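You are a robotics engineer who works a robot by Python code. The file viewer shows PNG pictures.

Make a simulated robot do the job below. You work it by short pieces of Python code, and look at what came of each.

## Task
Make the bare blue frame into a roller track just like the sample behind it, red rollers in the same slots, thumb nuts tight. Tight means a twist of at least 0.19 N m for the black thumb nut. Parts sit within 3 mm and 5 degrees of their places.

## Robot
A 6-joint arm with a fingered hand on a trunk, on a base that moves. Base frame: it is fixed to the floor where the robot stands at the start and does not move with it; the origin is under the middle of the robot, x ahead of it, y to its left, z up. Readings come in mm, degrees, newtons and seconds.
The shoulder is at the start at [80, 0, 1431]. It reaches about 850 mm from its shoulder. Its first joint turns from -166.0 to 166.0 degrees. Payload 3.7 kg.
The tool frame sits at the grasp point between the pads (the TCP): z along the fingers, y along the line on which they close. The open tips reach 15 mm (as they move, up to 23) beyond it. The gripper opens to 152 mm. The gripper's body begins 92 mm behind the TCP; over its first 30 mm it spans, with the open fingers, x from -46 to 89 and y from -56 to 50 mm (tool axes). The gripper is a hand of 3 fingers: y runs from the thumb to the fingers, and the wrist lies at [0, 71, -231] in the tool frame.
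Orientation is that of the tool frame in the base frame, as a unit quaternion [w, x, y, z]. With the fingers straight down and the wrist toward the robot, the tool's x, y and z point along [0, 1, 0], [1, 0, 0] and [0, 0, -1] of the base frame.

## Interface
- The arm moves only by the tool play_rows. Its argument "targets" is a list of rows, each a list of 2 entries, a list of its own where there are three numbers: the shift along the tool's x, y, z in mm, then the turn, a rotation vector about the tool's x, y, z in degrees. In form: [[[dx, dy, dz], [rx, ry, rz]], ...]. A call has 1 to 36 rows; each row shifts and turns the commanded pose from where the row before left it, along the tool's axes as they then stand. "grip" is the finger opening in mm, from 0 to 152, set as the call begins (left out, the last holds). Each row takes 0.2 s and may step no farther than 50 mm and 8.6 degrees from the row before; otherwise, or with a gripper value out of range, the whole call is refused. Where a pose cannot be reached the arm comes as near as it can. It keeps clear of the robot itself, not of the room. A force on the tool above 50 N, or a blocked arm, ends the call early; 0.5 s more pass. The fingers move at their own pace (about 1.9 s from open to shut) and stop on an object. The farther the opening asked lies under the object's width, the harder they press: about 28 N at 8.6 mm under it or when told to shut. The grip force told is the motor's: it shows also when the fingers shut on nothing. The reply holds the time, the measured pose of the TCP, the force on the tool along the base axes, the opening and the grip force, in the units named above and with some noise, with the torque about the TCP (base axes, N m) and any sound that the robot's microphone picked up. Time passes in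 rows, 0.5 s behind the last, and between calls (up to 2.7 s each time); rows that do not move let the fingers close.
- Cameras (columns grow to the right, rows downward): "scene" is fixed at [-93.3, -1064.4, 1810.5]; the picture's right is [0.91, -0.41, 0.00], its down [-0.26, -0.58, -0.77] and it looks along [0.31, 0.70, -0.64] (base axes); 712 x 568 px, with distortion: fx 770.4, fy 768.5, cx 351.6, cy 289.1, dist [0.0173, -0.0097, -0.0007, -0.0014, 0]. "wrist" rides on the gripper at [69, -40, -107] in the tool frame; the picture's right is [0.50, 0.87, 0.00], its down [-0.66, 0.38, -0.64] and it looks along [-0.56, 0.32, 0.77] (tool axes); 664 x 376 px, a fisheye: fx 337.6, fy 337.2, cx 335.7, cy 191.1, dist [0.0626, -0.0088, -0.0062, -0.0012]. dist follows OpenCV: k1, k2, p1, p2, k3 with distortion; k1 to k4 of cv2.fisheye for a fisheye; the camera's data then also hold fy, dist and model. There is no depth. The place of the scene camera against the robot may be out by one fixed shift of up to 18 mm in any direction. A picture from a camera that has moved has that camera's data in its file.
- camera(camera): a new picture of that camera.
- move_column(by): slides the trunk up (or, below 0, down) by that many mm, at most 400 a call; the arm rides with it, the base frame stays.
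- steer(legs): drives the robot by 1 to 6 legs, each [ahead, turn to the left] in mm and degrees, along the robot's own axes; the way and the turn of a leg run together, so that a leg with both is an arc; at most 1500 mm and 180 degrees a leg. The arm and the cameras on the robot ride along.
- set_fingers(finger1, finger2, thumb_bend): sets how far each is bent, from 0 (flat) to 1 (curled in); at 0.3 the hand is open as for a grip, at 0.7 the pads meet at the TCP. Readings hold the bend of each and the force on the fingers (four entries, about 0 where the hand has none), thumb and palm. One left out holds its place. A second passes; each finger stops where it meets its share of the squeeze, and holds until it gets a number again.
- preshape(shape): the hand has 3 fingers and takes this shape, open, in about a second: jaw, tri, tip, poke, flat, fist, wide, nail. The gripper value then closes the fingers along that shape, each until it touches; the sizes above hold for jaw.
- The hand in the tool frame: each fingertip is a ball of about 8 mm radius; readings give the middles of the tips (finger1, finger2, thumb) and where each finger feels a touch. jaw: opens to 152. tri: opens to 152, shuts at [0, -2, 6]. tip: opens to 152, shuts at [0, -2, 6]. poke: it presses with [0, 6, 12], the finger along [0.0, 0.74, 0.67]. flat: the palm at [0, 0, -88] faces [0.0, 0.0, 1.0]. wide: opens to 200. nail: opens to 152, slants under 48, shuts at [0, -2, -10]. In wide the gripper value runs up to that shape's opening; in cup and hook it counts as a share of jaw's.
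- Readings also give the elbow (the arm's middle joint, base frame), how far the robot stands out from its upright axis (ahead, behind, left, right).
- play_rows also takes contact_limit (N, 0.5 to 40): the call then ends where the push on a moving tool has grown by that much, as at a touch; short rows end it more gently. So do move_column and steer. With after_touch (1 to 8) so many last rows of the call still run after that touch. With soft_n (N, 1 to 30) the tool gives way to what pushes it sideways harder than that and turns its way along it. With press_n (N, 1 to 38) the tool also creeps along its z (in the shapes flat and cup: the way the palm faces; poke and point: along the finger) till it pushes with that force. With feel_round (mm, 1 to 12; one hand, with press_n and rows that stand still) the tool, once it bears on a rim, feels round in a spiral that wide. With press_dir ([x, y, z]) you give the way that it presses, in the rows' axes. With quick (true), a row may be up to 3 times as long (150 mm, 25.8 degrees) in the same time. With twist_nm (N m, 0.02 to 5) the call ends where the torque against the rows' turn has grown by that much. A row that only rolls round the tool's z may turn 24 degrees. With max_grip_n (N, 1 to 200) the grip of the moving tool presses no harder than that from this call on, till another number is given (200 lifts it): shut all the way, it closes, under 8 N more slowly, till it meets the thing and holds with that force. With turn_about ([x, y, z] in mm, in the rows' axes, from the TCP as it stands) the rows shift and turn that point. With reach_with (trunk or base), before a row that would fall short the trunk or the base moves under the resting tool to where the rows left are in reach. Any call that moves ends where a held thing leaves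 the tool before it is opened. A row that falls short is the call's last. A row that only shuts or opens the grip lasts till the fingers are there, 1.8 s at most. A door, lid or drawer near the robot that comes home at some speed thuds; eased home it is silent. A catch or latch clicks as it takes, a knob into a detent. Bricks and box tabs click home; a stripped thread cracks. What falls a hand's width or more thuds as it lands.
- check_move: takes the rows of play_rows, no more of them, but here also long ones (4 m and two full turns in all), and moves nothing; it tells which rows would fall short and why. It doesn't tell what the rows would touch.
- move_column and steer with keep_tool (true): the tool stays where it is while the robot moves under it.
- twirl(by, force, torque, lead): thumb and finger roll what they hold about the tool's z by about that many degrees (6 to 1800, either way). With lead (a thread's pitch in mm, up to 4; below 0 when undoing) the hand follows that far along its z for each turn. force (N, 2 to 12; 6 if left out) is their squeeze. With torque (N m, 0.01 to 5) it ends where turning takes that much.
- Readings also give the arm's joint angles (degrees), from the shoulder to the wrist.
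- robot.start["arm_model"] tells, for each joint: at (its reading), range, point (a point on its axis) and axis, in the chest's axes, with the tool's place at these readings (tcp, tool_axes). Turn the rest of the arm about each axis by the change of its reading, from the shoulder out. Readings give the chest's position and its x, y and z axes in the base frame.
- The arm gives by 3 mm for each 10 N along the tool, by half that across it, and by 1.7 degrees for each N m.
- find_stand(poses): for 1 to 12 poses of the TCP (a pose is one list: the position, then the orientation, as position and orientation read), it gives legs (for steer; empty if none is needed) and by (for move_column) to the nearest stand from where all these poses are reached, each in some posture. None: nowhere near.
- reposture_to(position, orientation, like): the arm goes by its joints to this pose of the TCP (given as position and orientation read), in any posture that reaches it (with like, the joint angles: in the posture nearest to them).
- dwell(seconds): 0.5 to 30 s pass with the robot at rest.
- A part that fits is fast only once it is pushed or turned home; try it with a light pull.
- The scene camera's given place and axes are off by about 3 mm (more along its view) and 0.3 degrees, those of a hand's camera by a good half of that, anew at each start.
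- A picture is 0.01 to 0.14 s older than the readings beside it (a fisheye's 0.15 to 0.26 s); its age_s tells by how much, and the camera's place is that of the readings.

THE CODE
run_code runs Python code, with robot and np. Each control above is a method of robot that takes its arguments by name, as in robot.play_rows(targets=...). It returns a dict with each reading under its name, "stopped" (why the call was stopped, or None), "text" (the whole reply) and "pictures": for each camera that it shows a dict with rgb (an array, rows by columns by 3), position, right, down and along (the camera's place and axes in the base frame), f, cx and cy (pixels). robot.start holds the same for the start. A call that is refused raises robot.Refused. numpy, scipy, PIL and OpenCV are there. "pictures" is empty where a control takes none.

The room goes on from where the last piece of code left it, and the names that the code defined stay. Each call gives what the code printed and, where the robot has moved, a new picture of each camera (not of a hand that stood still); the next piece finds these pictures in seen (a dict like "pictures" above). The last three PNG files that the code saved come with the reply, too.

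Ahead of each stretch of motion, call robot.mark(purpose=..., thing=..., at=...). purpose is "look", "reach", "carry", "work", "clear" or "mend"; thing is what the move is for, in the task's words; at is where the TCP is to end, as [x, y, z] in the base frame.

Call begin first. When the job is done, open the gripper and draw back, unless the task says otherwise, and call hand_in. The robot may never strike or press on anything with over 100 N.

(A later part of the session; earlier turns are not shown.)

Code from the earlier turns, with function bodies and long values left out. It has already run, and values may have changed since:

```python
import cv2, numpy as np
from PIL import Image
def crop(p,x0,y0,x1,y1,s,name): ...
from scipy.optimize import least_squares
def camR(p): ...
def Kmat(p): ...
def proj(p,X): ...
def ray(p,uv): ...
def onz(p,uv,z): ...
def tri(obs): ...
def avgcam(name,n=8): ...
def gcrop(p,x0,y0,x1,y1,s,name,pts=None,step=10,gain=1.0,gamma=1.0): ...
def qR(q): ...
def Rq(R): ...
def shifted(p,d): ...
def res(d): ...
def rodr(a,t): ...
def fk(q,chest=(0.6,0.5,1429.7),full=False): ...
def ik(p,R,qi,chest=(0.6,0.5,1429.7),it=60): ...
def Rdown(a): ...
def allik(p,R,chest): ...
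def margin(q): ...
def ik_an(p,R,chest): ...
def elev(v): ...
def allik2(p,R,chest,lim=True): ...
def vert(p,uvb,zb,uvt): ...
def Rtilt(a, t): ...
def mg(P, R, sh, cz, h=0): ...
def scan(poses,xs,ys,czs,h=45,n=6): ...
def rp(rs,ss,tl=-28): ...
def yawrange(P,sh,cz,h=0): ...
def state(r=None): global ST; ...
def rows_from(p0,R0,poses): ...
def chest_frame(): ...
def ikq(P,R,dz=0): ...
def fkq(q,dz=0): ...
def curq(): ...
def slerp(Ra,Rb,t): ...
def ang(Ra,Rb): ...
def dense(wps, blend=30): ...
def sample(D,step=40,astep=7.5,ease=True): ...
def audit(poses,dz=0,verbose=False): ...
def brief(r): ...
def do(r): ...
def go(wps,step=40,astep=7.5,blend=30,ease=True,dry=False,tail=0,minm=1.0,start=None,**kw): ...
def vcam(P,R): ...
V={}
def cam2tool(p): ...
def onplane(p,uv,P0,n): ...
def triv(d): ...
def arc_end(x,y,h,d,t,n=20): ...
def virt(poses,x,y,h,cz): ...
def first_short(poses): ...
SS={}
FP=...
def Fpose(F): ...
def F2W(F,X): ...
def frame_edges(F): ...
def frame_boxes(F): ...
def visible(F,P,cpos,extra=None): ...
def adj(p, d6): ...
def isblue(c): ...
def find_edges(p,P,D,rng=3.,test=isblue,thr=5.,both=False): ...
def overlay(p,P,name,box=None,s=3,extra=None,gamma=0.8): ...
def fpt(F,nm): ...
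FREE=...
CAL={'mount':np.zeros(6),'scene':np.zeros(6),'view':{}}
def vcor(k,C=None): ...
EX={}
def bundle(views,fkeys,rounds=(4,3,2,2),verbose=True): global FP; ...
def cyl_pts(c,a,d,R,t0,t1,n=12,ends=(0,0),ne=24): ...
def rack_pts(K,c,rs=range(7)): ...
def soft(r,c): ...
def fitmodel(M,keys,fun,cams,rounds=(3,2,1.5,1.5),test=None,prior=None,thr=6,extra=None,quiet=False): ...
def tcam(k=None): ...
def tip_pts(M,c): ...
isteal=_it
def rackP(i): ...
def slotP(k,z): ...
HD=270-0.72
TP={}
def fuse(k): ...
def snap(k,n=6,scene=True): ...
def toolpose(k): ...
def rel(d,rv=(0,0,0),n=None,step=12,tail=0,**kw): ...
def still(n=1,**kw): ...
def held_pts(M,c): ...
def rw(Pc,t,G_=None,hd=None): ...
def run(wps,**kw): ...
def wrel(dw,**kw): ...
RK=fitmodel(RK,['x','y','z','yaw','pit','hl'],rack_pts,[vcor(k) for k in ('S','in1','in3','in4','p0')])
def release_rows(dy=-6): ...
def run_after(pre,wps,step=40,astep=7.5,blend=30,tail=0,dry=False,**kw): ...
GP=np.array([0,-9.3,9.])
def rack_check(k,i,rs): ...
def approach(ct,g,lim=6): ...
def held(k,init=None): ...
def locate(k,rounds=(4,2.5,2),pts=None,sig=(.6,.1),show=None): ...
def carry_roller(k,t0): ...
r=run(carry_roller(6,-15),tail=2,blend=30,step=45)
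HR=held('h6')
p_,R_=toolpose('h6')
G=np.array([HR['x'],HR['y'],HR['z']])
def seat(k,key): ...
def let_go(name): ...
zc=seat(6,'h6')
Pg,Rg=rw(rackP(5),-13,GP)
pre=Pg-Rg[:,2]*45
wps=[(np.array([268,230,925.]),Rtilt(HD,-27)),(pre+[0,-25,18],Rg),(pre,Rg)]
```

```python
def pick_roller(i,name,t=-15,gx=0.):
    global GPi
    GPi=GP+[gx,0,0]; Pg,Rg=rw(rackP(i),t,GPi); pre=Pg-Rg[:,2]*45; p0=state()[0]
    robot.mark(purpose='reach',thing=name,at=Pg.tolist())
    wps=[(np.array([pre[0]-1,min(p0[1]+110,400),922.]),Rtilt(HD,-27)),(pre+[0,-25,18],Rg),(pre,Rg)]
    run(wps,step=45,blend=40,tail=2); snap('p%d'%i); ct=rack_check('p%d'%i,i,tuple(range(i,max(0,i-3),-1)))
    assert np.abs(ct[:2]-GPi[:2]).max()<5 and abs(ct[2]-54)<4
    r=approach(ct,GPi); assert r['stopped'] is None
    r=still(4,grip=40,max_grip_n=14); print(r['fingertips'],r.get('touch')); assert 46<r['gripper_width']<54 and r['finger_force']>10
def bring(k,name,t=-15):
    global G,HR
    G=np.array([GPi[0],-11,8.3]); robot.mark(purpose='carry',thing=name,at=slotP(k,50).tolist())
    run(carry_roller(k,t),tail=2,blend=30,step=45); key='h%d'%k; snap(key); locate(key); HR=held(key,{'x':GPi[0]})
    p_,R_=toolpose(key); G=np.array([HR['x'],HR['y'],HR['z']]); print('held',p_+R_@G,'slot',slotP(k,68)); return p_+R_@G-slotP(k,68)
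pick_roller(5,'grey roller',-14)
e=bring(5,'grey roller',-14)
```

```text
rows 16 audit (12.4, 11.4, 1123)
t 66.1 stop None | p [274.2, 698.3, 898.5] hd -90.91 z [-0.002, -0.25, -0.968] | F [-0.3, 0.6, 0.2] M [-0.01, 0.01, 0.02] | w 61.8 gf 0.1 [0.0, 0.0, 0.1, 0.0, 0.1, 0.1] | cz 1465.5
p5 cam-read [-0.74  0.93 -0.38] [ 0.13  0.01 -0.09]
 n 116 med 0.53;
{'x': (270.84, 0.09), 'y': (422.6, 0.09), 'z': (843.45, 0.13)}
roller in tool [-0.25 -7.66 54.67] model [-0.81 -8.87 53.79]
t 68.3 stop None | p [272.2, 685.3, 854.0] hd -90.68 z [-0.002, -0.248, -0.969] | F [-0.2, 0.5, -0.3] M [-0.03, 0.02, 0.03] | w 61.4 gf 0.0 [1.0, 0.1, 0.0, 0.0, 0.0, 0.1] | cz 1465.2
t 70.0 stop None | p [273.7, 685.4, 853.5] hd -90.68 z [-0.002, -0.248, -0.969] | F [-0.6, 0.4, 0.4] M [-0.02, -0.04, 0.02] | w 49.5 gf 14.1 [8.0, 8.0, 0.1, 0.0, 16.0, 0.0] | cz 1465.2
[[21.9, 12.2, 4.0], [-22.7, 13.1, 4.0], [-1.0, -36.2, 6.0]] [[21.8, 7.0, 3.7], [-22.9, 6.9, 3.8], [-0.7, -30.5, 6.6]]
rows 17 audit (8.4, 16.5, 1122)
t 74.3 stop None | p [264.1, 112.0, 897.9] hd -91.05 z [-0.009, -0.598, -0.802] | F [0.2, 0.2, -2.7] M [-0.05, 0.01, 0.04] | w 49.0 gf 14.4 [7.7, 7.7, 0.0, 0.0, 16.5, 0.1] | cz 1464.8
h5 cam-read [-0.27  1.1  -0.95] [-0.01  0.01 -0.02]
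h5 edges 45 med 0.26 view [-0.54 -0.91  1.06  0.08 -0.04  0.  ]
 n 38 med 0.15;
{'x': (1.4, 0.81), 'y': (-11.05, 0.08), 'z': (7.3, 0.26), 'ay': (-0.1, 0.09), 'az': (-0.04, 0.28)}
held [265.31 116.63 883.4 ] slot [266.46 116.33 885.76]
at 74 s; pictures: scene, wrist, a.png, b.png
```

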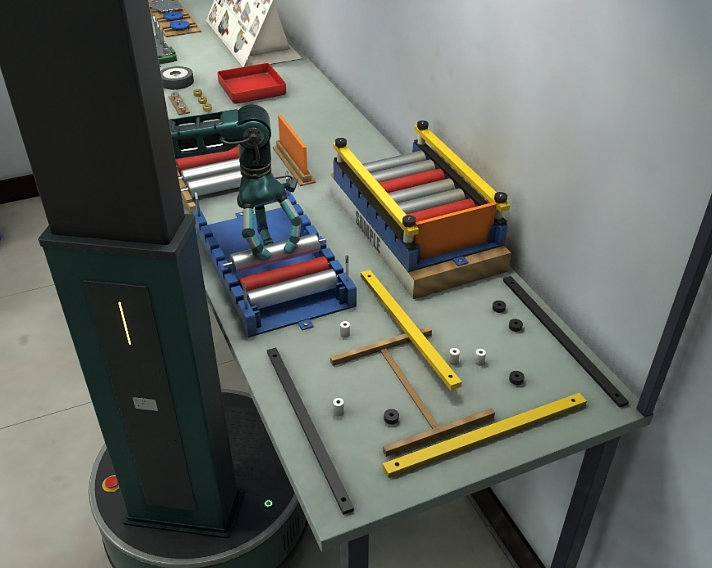

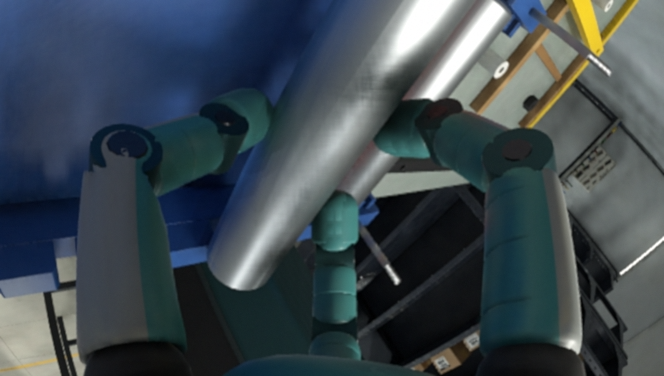

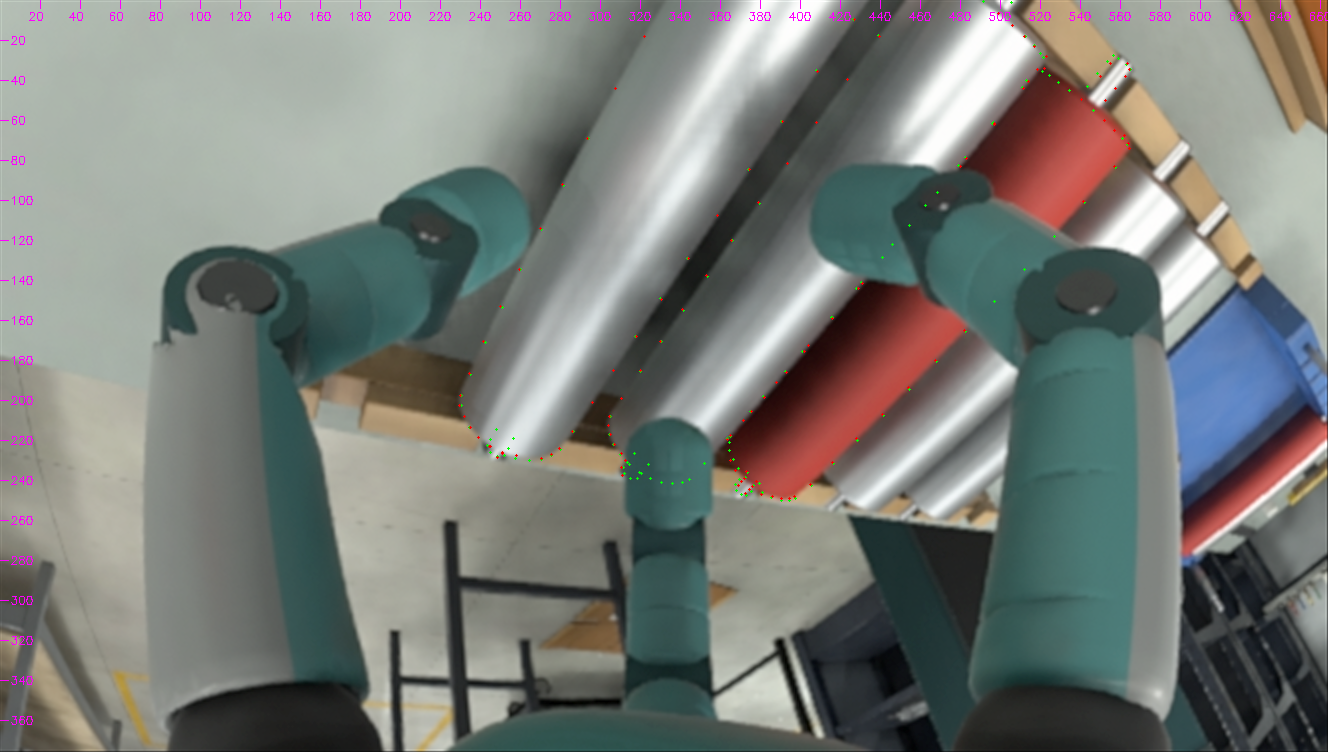

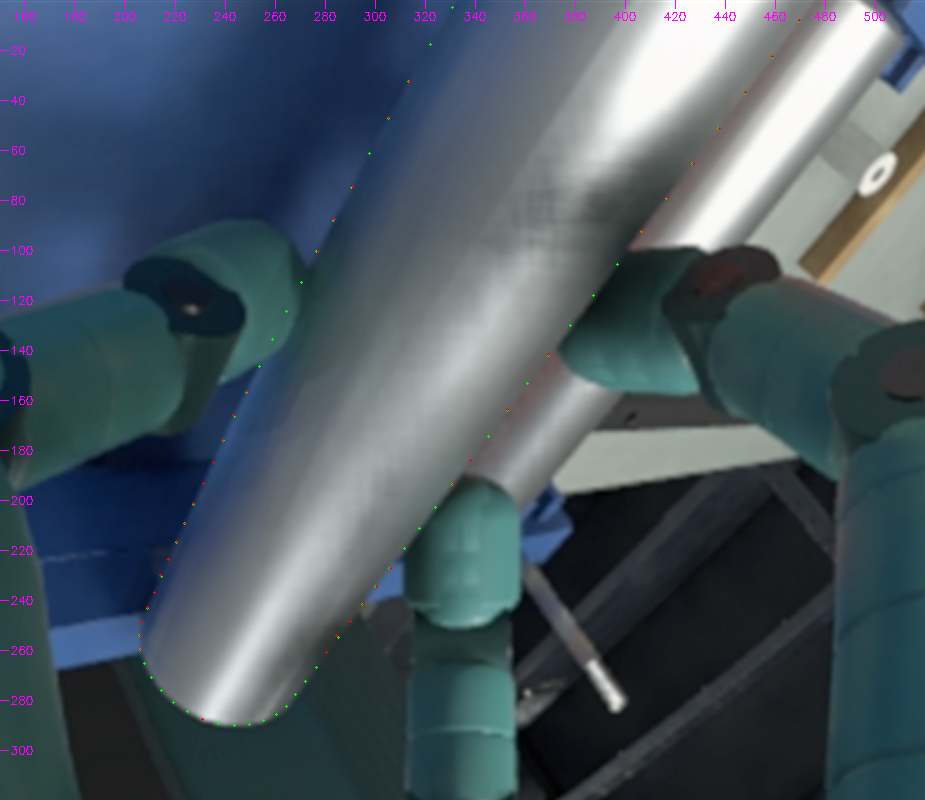

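```python
zc=seat(5,'h5'); assert zc<859
let_go('grey roller')
RK.update(y=423.0)
pick_roller(4,'grey roller',-17)
e=bring(4,'grey roller',-17)
```

```text
t 76.3 stop stopped in row 4: the force on the tool changed by as much as was asked; the commanded pose now lies on the row's line, as far along as the tool got | p [265.9, 112.5, 869.8] hd -91.05 z [-0.009, -0.598, -0.802] | F [1.3, 0.1, -2.2] M [-0.04, 0.0, -0.02] | w 49.1 gf 14.3 [8.2, 8.2, 0.1, 0.1, 17.7, 0.0] | cz 1464.7
axle z 855.296760172953
7 (17.3, 2.8, 1131) every row is in reach
t 78.9 stop None | p [264.9, 141.6, 904.0] hd -91.05 z [-0.009, -0.598, -0.802] | F [0.7, -0.2, 0.1] M [0.01, -0.02, -0.02] | w 62.1 gf 0.1 [0.0, 0.1, 0.0, 0.0, 0.0, 0.0] | cz 1464.8
rows 14 audit (14.8, 9.7, 1122)
t 82.4 stop None | p [273.0, 646.6, 896.9] hd -90.71 z [-0.006, -0.298, -0.954] | F [0.8, -0.4, 1.1] M [-0.02, -0.02, -0.01] | w 62.1 gf 0.0 [0.0, 0.1, 0.1, 0.0, 0.0, 0.1] | cz 1464.8
p4 cam-read [-0.19 -0.18 -0.12] [ 0.12 -0.02 -0.12]
 n 109 med 0.63;
{'x': (270.9, 0.08), 'y': (422.99, 0.1), 'z': (843.05, 0.12)}
roller in tool [ 0.42 -8.81 53.6 ] model [-0.18 -8.53 52.69]
t 84.6 stop None | p [272.7, 633.5, 855.1] hd -90.58 z [-0.003, -0.298, -0.954] | F [-0.5, 2.1, 1.4] M [-0.07, -0.04, -0.04] | w 62.0 gf 0.0 [1.0, 1.2, 0.0, 0.0, 0.1, 0.0] | cz 1465.8
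t 86.0 stop None | p [273.0, 629.6, 854.8] hd -90.58 z [-0.003, -0.298, -0.954] | F [-0.1, -0.5, 0.2] M [-0.03, -0.02, 0.0] | w 49.2 gf 13.8 [8.7, 8.1, 0.0, 0.1, 16.5, 0.1] | cz 1465.4
[[20.8, 11.7, 2.6], [-21.3, 11.9, 3.5], [-0.3, -36.2, 6.0]] [[21.0, 6.3, 3.9], [-22.0, 6.0, 3.9], [-0.9, -30.3, 5.8]]
rows 15 audit (8.8, 13.7, 1122)
t 89.5 stop None | p [266.6, 157.8, 895.4] hd -90.69 z [-0.011, -0.601, -0.799] | F [-0.7, 0.2, -1.9] M [-0.01, 0.02, 0.01] | w 48.2 gf 14.4 [8.3, 7.7, 0.1, 0.0, 17.2, 0.0] | cz 1465.4
h4 cam-read [ 0.7   0.01 -0.82] [ 0.01  0.11 -0.15]
h4 edges 72 med 0.50 view [-0.87  1.23 -0.59  0.02 -0.2  -0.07]
 n 47 med 0.23;
{'x': (2.94, 1.08), 'y': (-12.41, 0.06), 'z': (4.86, 0.33), 'ay': (0.07, 0.07), 'az': (-0.81, 0.32)}
held [268.82 166.26 884.09] slot [267.   160.33 885.76]
at 90 s; pictures: scene, wrist, a.png, b.png
```

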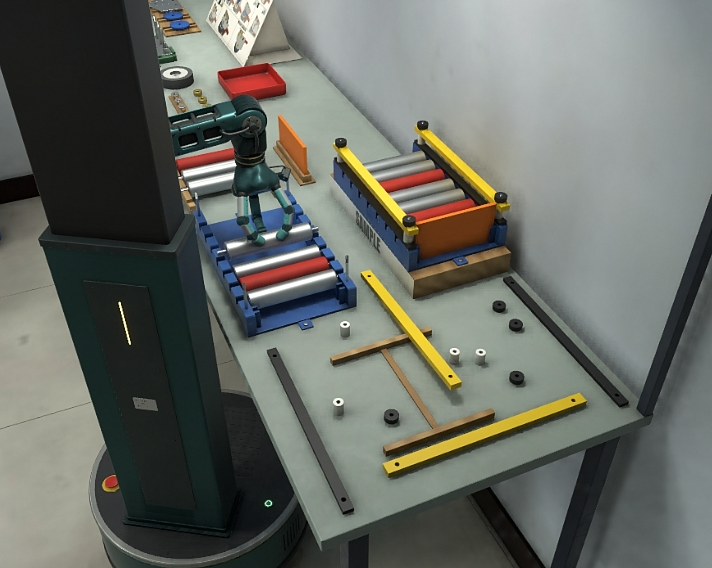

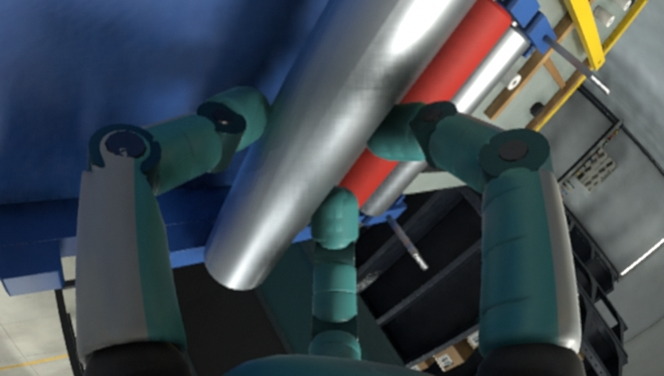

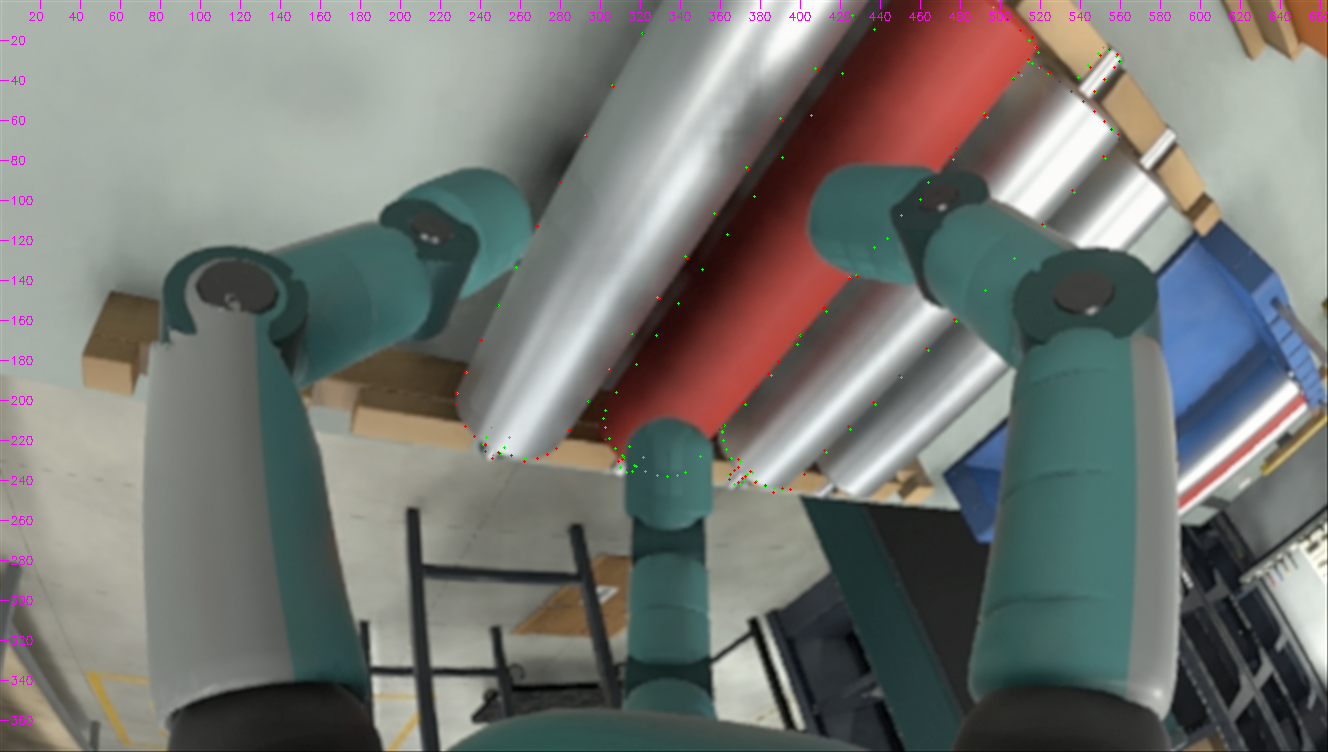

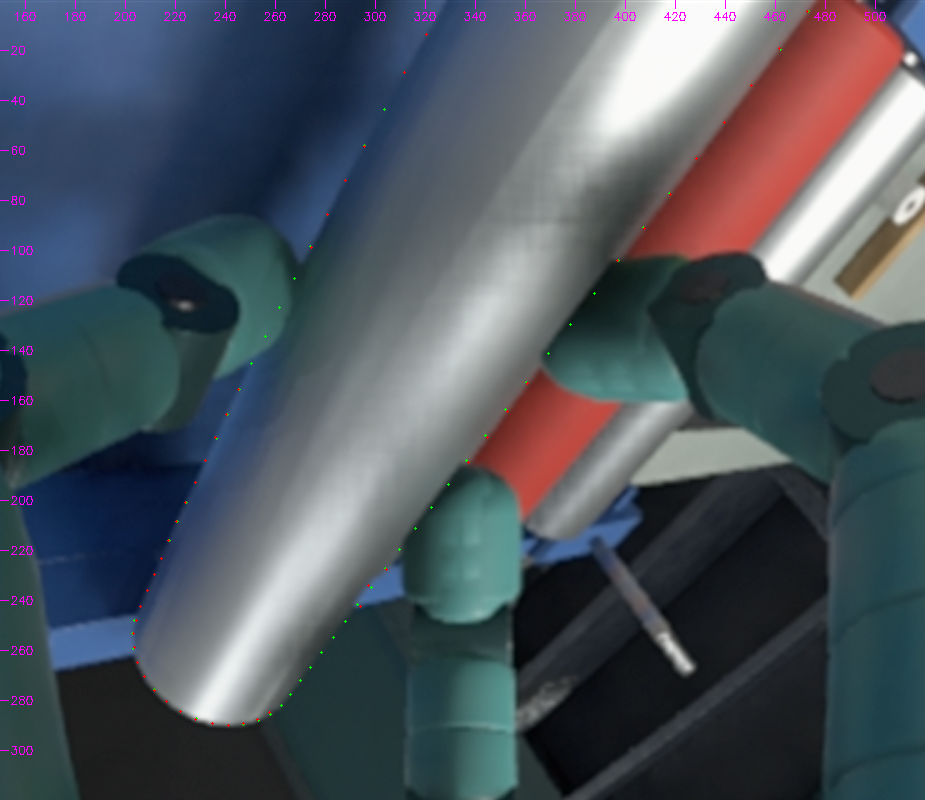

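```python
def held(k,init=None):
    H=dict(x=0.,y=-11.7,z=8.,ay=0.,az=0.,R=19.,hl=87.6); H.update(init or {}); H['x']+=0.5
    H=fitmodel(H,['x','y','z','ay','az'],held_pts,[tcam(k)],rounds=(8,5,3,2),thr=4,prior={'x':0.5,'ay':1,'az':0.3})
    overlay(tcam(k),held_pts(H,tcam()['position'])[0],'b.png',(150,0,520,320),2.5,extra=H['_ed'][0][1]); return H
def scam(k): 
    q=vcor('S'); q['rgb']=SS[k]['rgb']; return q
def wroller_pts(M,c):
    d=np.array([np.cos(np.radians(M['yaw'])),np.sin(np.radians(M['yaw'])),0]); a=np.array([M['x'],M['y'],M['z']])
    return cyl_pts(c,a,d,19,-87.6,87.6,24,(1,1))
HR=held('h4'); G=np.array([HR['x'],HR['y'],HR['z']])
print('by readings',TP['h4'][0]+TP['h4'][1]@G)
CAL['view']['h4']=np.zeros(6); p=vcor('h4'); P,D=frame_edges(FP)
overlay(p,np.vstack([P[visible(FP,P,p['position'])],[fpt(FP,a) for a in ('tNL','tNR','bNL','bNR')],FREE['s1']]),'a.png',(0,0,664,376),2,gamma=0.6)
print({a:proj(p,fpt(FP,a))[0] for a in ('tNL','tNR')},proj(p,FREE['s1']))
c=TP['h4'][0]+TP['h4'][1]@G; q=scam('h4')
overlay(q,np.vstack([wroller_pts(dict(x=c[0],y=c[1],z=c[2],yaw=-0.7),q['position'])[0],c+TP['h4'][1][:,0]*107,c-TP['h4'][1][:,0]*107]),'c.png',(205,205,345,315),9)
```

```text
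n 49 med 0.27;
{'x': (1.21, 0.44), 'y': (-12.3, 0.07), 'z': (5.77, 0.25), 'ay': (0.14, 0.07), 'az': (-0.92, 0.17)}
by readings [268.17 164.15 882.98]
{'tNL': array([421.97, 268.43]), 'tNR': array([605.9 ,  92.85])} [[511.87  82.91]]
at 90 s; pictures: b.png, a.png, c.png
```

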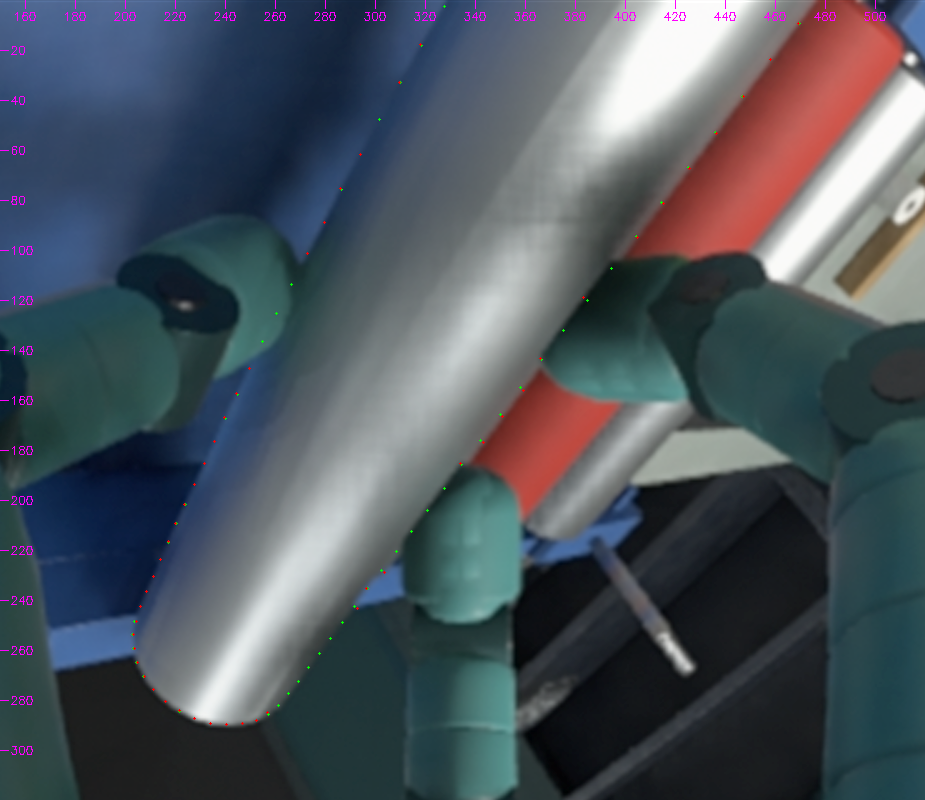

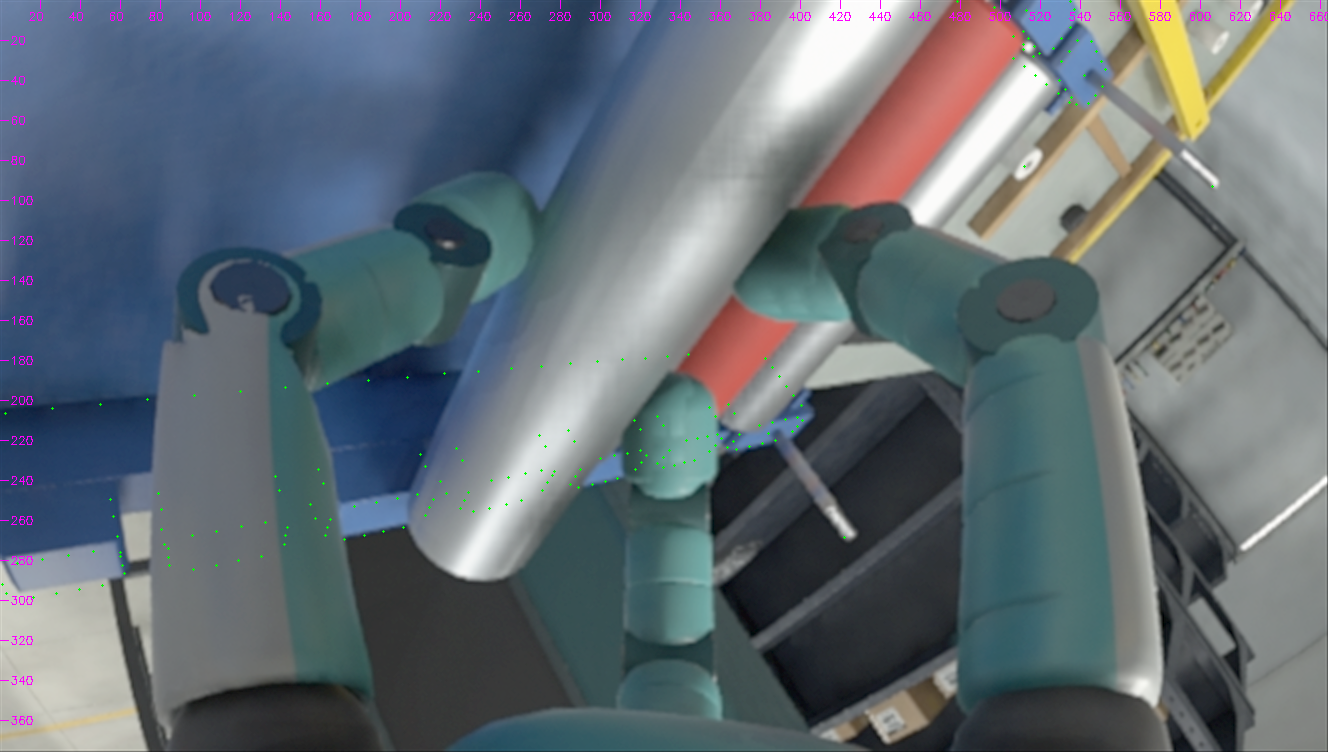

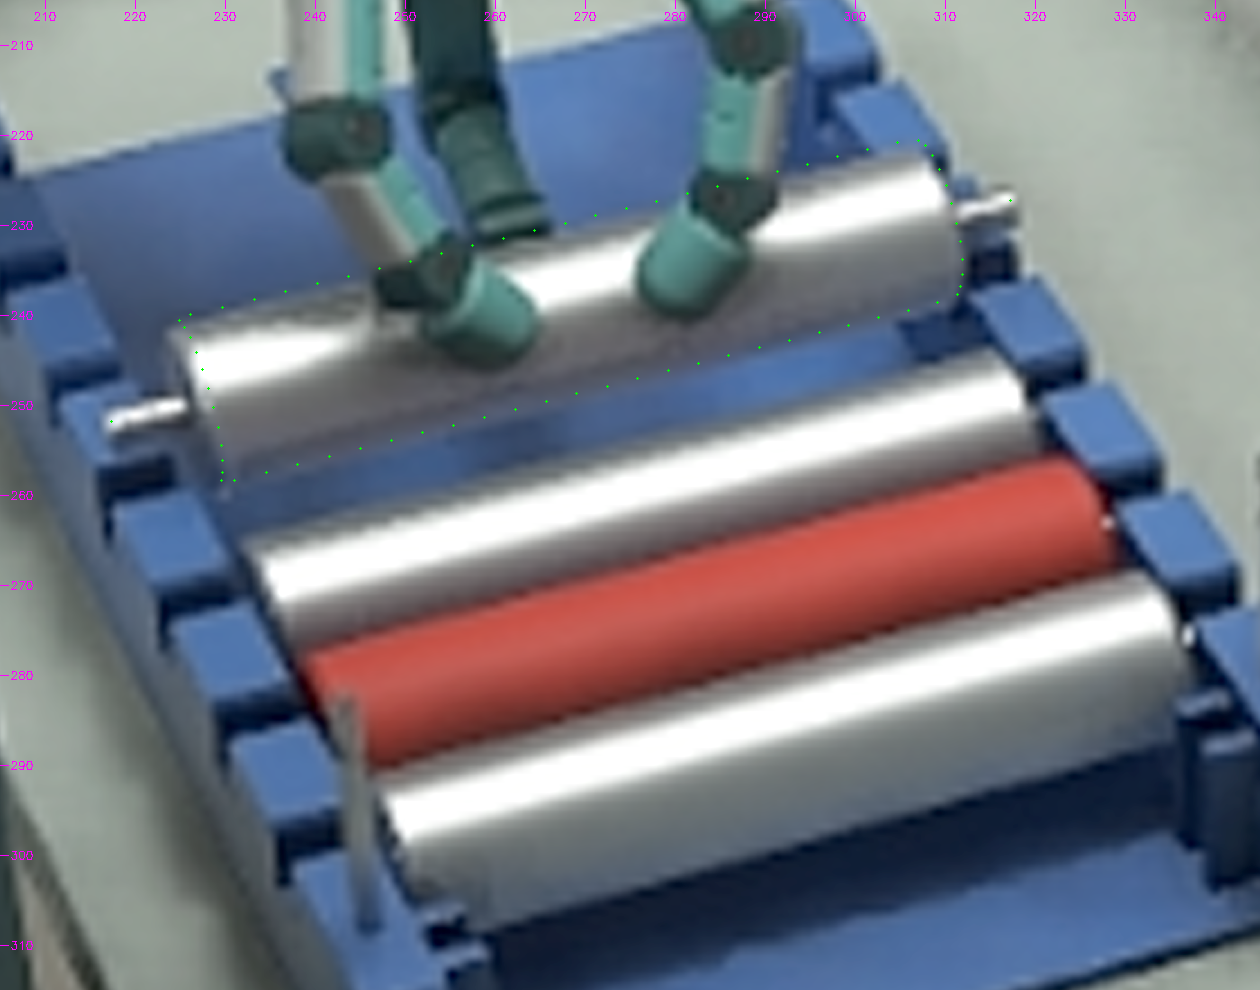

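```python
locate('h4',pts={'tNL':(425,268),'tNR':(607.5,91.5),'s1':(513.7,82)})
p_,R_=toolpose('h4'); print(p_+R_@G)
zc=seat(4,'h4'); assert zc<859
let_go('grey roller')
GP=np.array([0,-10.,9.])
pick_roller(3,'red roller',-19,gx=9.)
e=bring(3,'red roller',-19)
```

```text
h4 edges 73 med 0.42 view [-0.87  1.35 -0.5   0.06 -0.23 -0.05]
[267.   165.63 883.39]
t 91.0 stop stopped in row 3: the force on the tool changed by as much as was asked; the commanded pose now lies on the row's line, as far along as the tool got | p [268.0, 153.1, 884.1] hd -90.51 z [-0.006, -0.598, -0.802] | F [0.9, 0.7, -1.5] M [0.0, -0.04, -0.02] | w 48.7 gf 13.6 [8.0, 7.8, 0.0, 0.0, 17.3, 0.0] | cz 1465.4
axle z 872.0877289182428
Traceback (most recent call last):
  File "code48", line 4, in <module>
    zc=seat(4,'h4'); assert zc<859
                            ^^^^^^
AssertionError
at 91 s; pictures: scene, wrist
```

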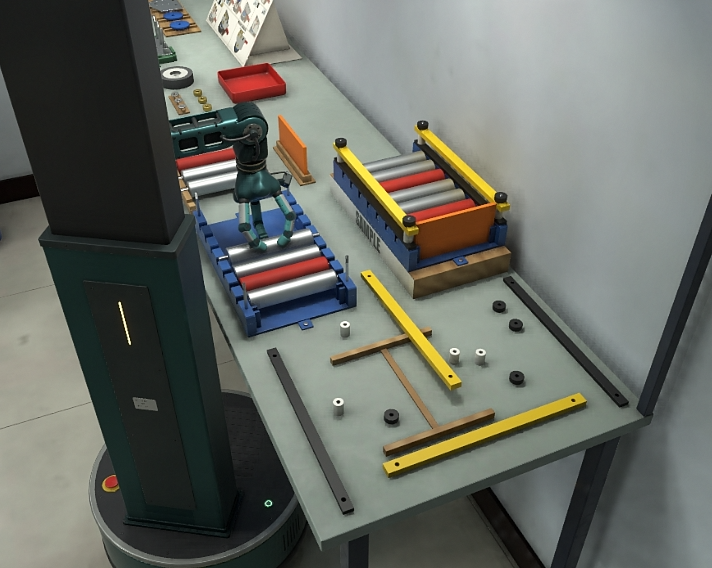

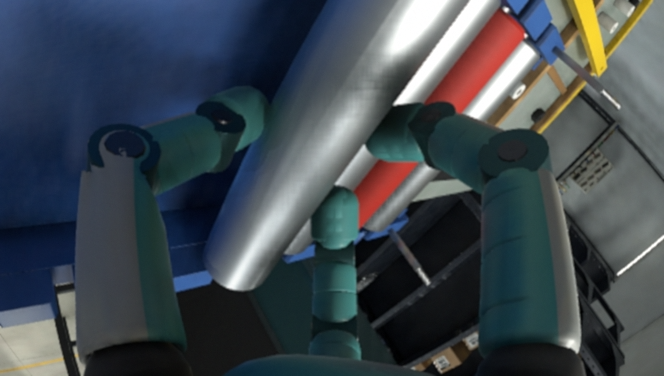

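```python
do(robot.dwell(seconds=0.5)); snap('h4b'); locate('h4b',show='a.png'); HR=held('h4b'); G=np.array([HR['x'],HR['y'],HR['z']])
p_,R_=toolpose('h4b'); c=p_+R_@G; print(c,TP['h4b'][0]+TP['h4b'][1]@G,slotP(4,54))
q=scam('h4b'); d=np.array([1,-0.0124,0])
A1=gcrop(q,208,238,238,268,20,None,pts=proj(q,[slotP(4,54.5)-d*107]+list(F2W(FP,[(-110.6,6,50),(-110.6,-6,50),(-92.6,6,50),(-92.6,-6,50)]))),step=5,gamma=0.7)
A2=gcrop(q,300,216,330,246,20,None,pts=proj(q,[slotP(4,54.5)+d*107]+list(F2W(FP,[(110.6,6,50),(110.6,-6,50),(92.6,6,50),(92.6,-6,50)]))),step=5,gamma=0.7)
Image.fromarray(np.hstack([A1,A2])).save('c.png')
```

```text
t 91.5 stop None | p [267.7, 153.3, 883.7] hd -90.54 z [-0.008, -0.599, -0.8] | F [0.0, 1.0, -0.9] M [0.01, 0.02, -0.02] | w 48.7 gf 13.9 [8.0, 7.8, 0.0, 0.1, 17.3, 0.1] | cz 1465.4
h4b cam-read [-0.75 -0.24 -2.3 ] [-0.11 -0.01  0.07]
h4b edges 73 med 0.28 view [-0.7  -0.39 -0.01  0.05 -0.03  0.04]
 n 51 med 0.14;
{'x': (0.61, 0.4), 'y': (-12.68, 0.06), 'z': (7.12, 0.19), 'ay': (-0.09, 0.06), 'az': (0.15, 0.16)}
[267.93 159.55 868.48] [267.96 159.04 869.25] [267.   160.33 871.76]
at 92 s; pictures: scene, wrist, a.png, b.png, c.png
```

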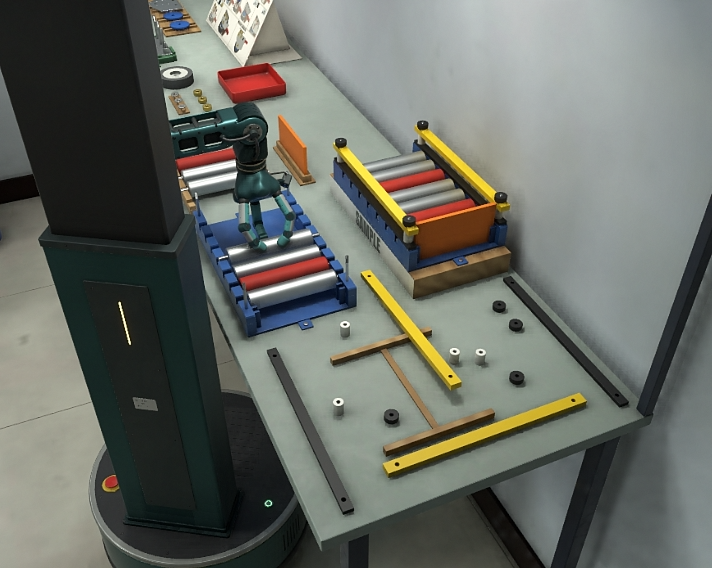

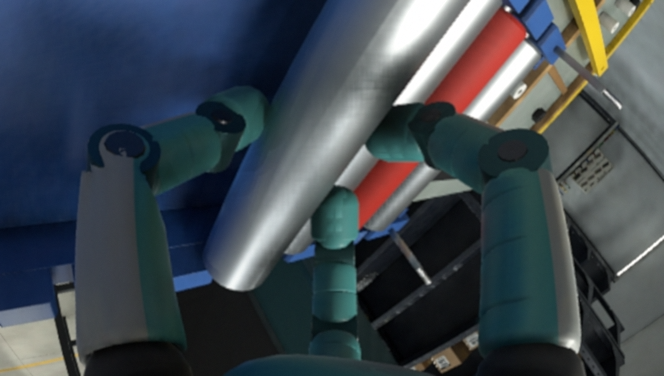

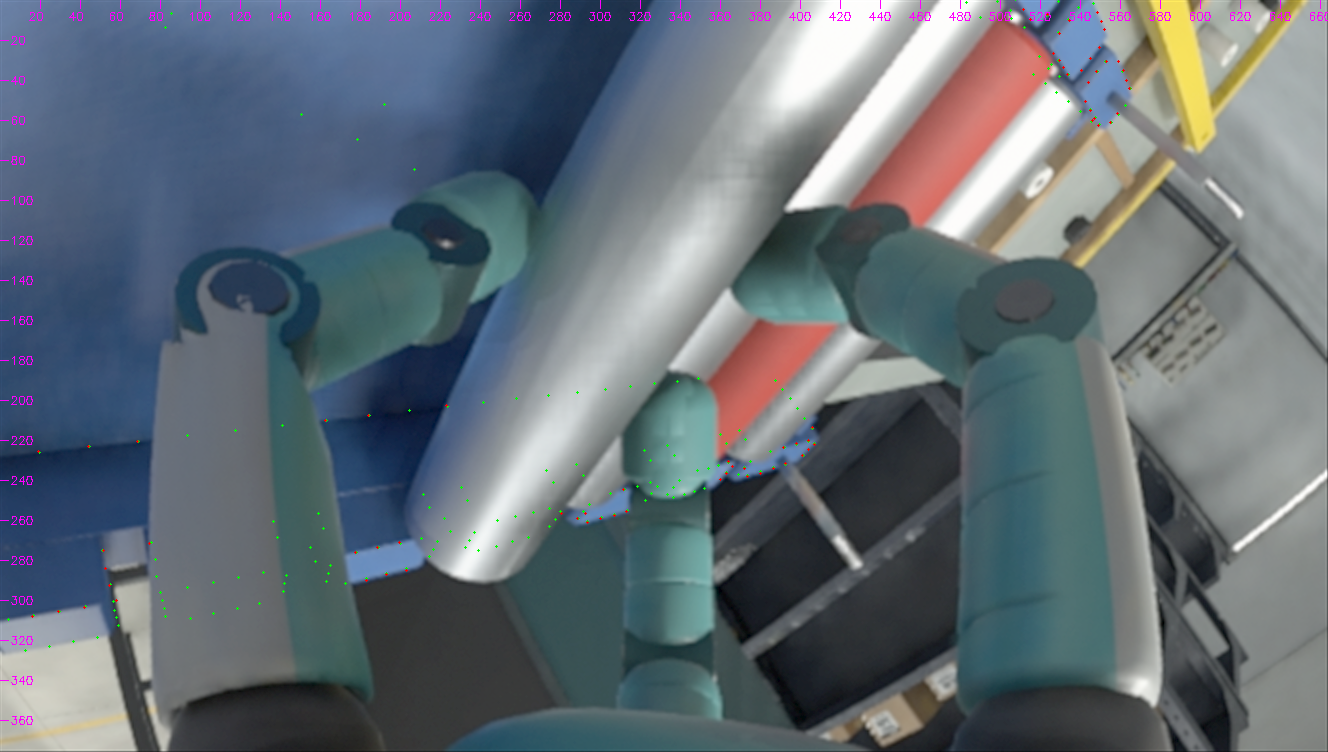

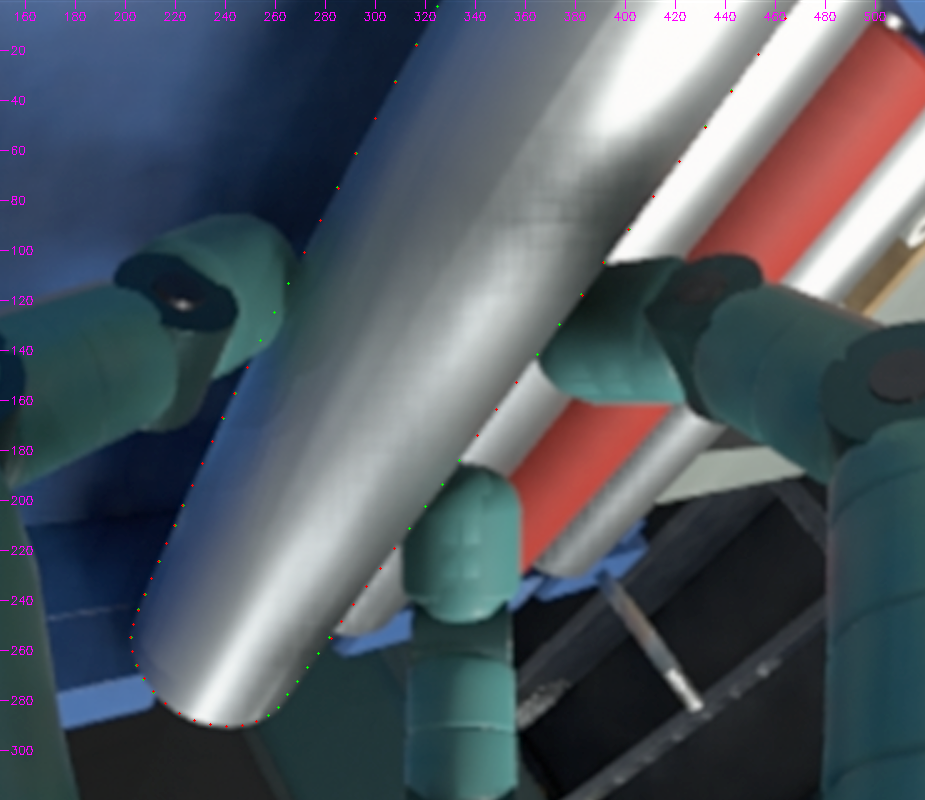

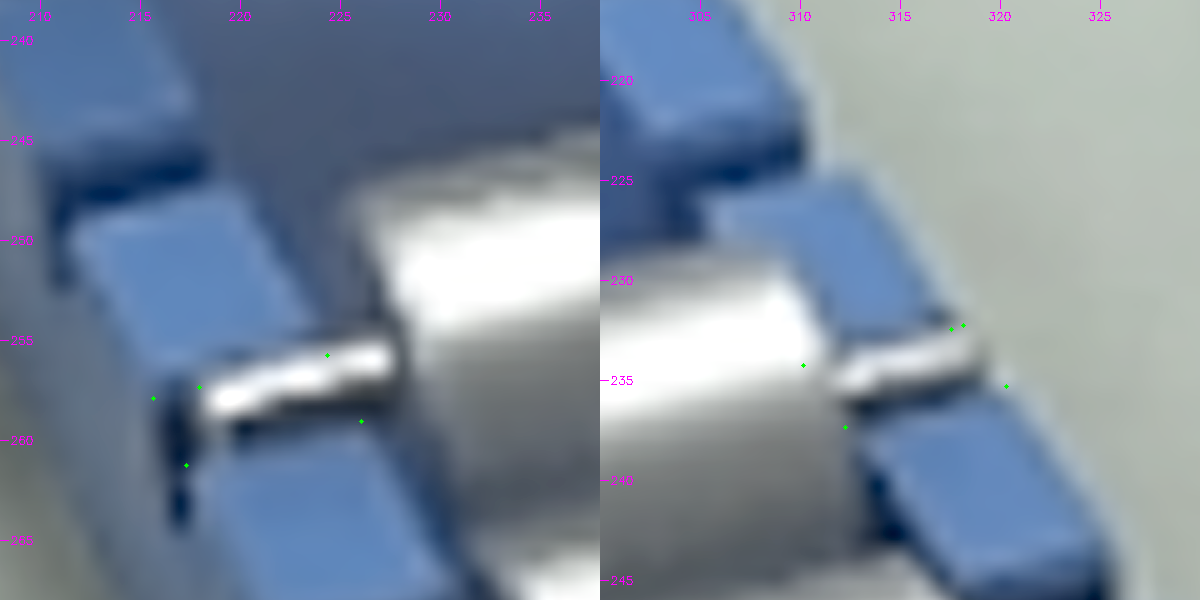

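```python
z0=state()[0][2]; Rr=state()[1]
rows=[[(Rr.T@np.array(d)).tolist(),[0,0,0]] for d in ([-0.7,1.3,-1],[0,0,-8],[0,0,-8])]
r=do(robot.play_rows(targets=rows,contact_limit=4)); zc=868.8+state()[0][2]-z0; print(zc)
assert zc<859
let_go('grey roller')
GP=np.array([0,-10.,9.])
pick_roller(3,'red roller',-19,gx=9.)
e=bring(3,'red roller',-19)
```

```text
t 93.1 stop stopped in row 3: the force on the tool changed by as much as was asked; the commanded pose now lies on the row's line, as far along as the tool got | p [266.4, 154.9, 871.6] hd -90.54 z [-0.008, -0.599, -0.8] | F [-0.1, -0.9, -1.2] M [-0.03, -0.07, -0.06] | w 48.6 gf 13.6 [9.7, 7.7, 0.0, 0.1, 17.4, 0.0] | cz 1465.4
856.7
7 (17.9, 2.9, 1133) every row is in reach
t 95.6 stop None | p [267.0, 184.0, 904.6] hd -90.54 z [-0.008, -0.599, -0.8] | F [-0.2, 0.7, -0.2] M [-0.02, 0.01, -0.02] | w 61.7 gf 0.1 [0.0, 0.0, 0.1, 0.1, 0.1, 0.0] | cz 1465.4
rows 12 audit (16.8, 8.7, 1122)
t 98.6 stop None | p [263.7, 593.7, 897.0] hd -90.79 z [-0.002, -0.329, -0.944] | F [0.9, 0.7, 0.4] M [-0.01, 0.04, -0.02] | w 61.4 gf 0.0 [0.1, 0.1, 0.0, 0.0, 0.0, 0.0] | cz 1465.4
p3 cam-read [-0.83  0.79  2.77] [-0.01 -0.08  0.  ]
 n 106 med 0.39;
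{'x': (269.92, 0.09), 'y': (423.92, 0.1), 'z': (843.58, 0.11)}
roller in tool [  8.3  -10.44  54.42] model [ 8.7  -9.44 54.32]
t 101.0 stop None | p [262.8, 580.7, 855.2] hd -90.90 z [-0.003, -0.326, -0.946] | F [-0.8, 0.9, 0.5] M [-0.02, 0.01, 0.03] | w 61.3 gf 0.0 [0.6, 0.4, 0.1, 0.0, 0.1, 0.0] | cz 1465.4
t 102.7 stop None | p [262.4, 580.0, 855.4] hd -90.88 z [-0.001, -0.329, -0.944] | F [0.8, -0.6, 0.7] M [0.02, -0.01, 0.02] | w 49.8 gf 13.9 [7.9, 7.5, 0.0, 0.0, 15.3, 0.0] | cz 1465.4
[[25.0, 14.1, 4.1], [-23.7, 14.7, 3.3], [0.1, -35.6, 6.1]] [[24.2, 7.5, 4.2], [-24.2, 8.3, 4.5], [0.0, -29.8, 6.5]]
rows 13 audit (10.3, 12.1, 1123)
t 106.2 stop None | p [258.5, 201.1, 896.1] hd -90.72 z [-0.013, -0.596, -0.803] | F [0.0, 0.8, -2.5] M [0.0, 0.03, 0.0] | w 49.9 gf 14.0 [7.7, 7.6, 0.1, 0.1, 16.5, 0.0] | cz 1465.4
h3 cam-read [ 0.43 -0.26  0.06] [-0.05 -0.05 -0.  ]
h3 edges 93 med 0.26 view [-0.21 -0.29  0.02  0.01  0.01  0.02]
 n 60 med 0.25;
{'x': (9.52, 0.38), 'y': (-10.34, 0.07), 'z': (7.77, 0.21), 'ay': (-0.24, 0.07), 'az': (0.77, 0.18)}
held [268.3  204.6  883.32] slot [267.55 204.32 885.76]
at 106 s; pictures: scene, wrist, a.png, b.png
```

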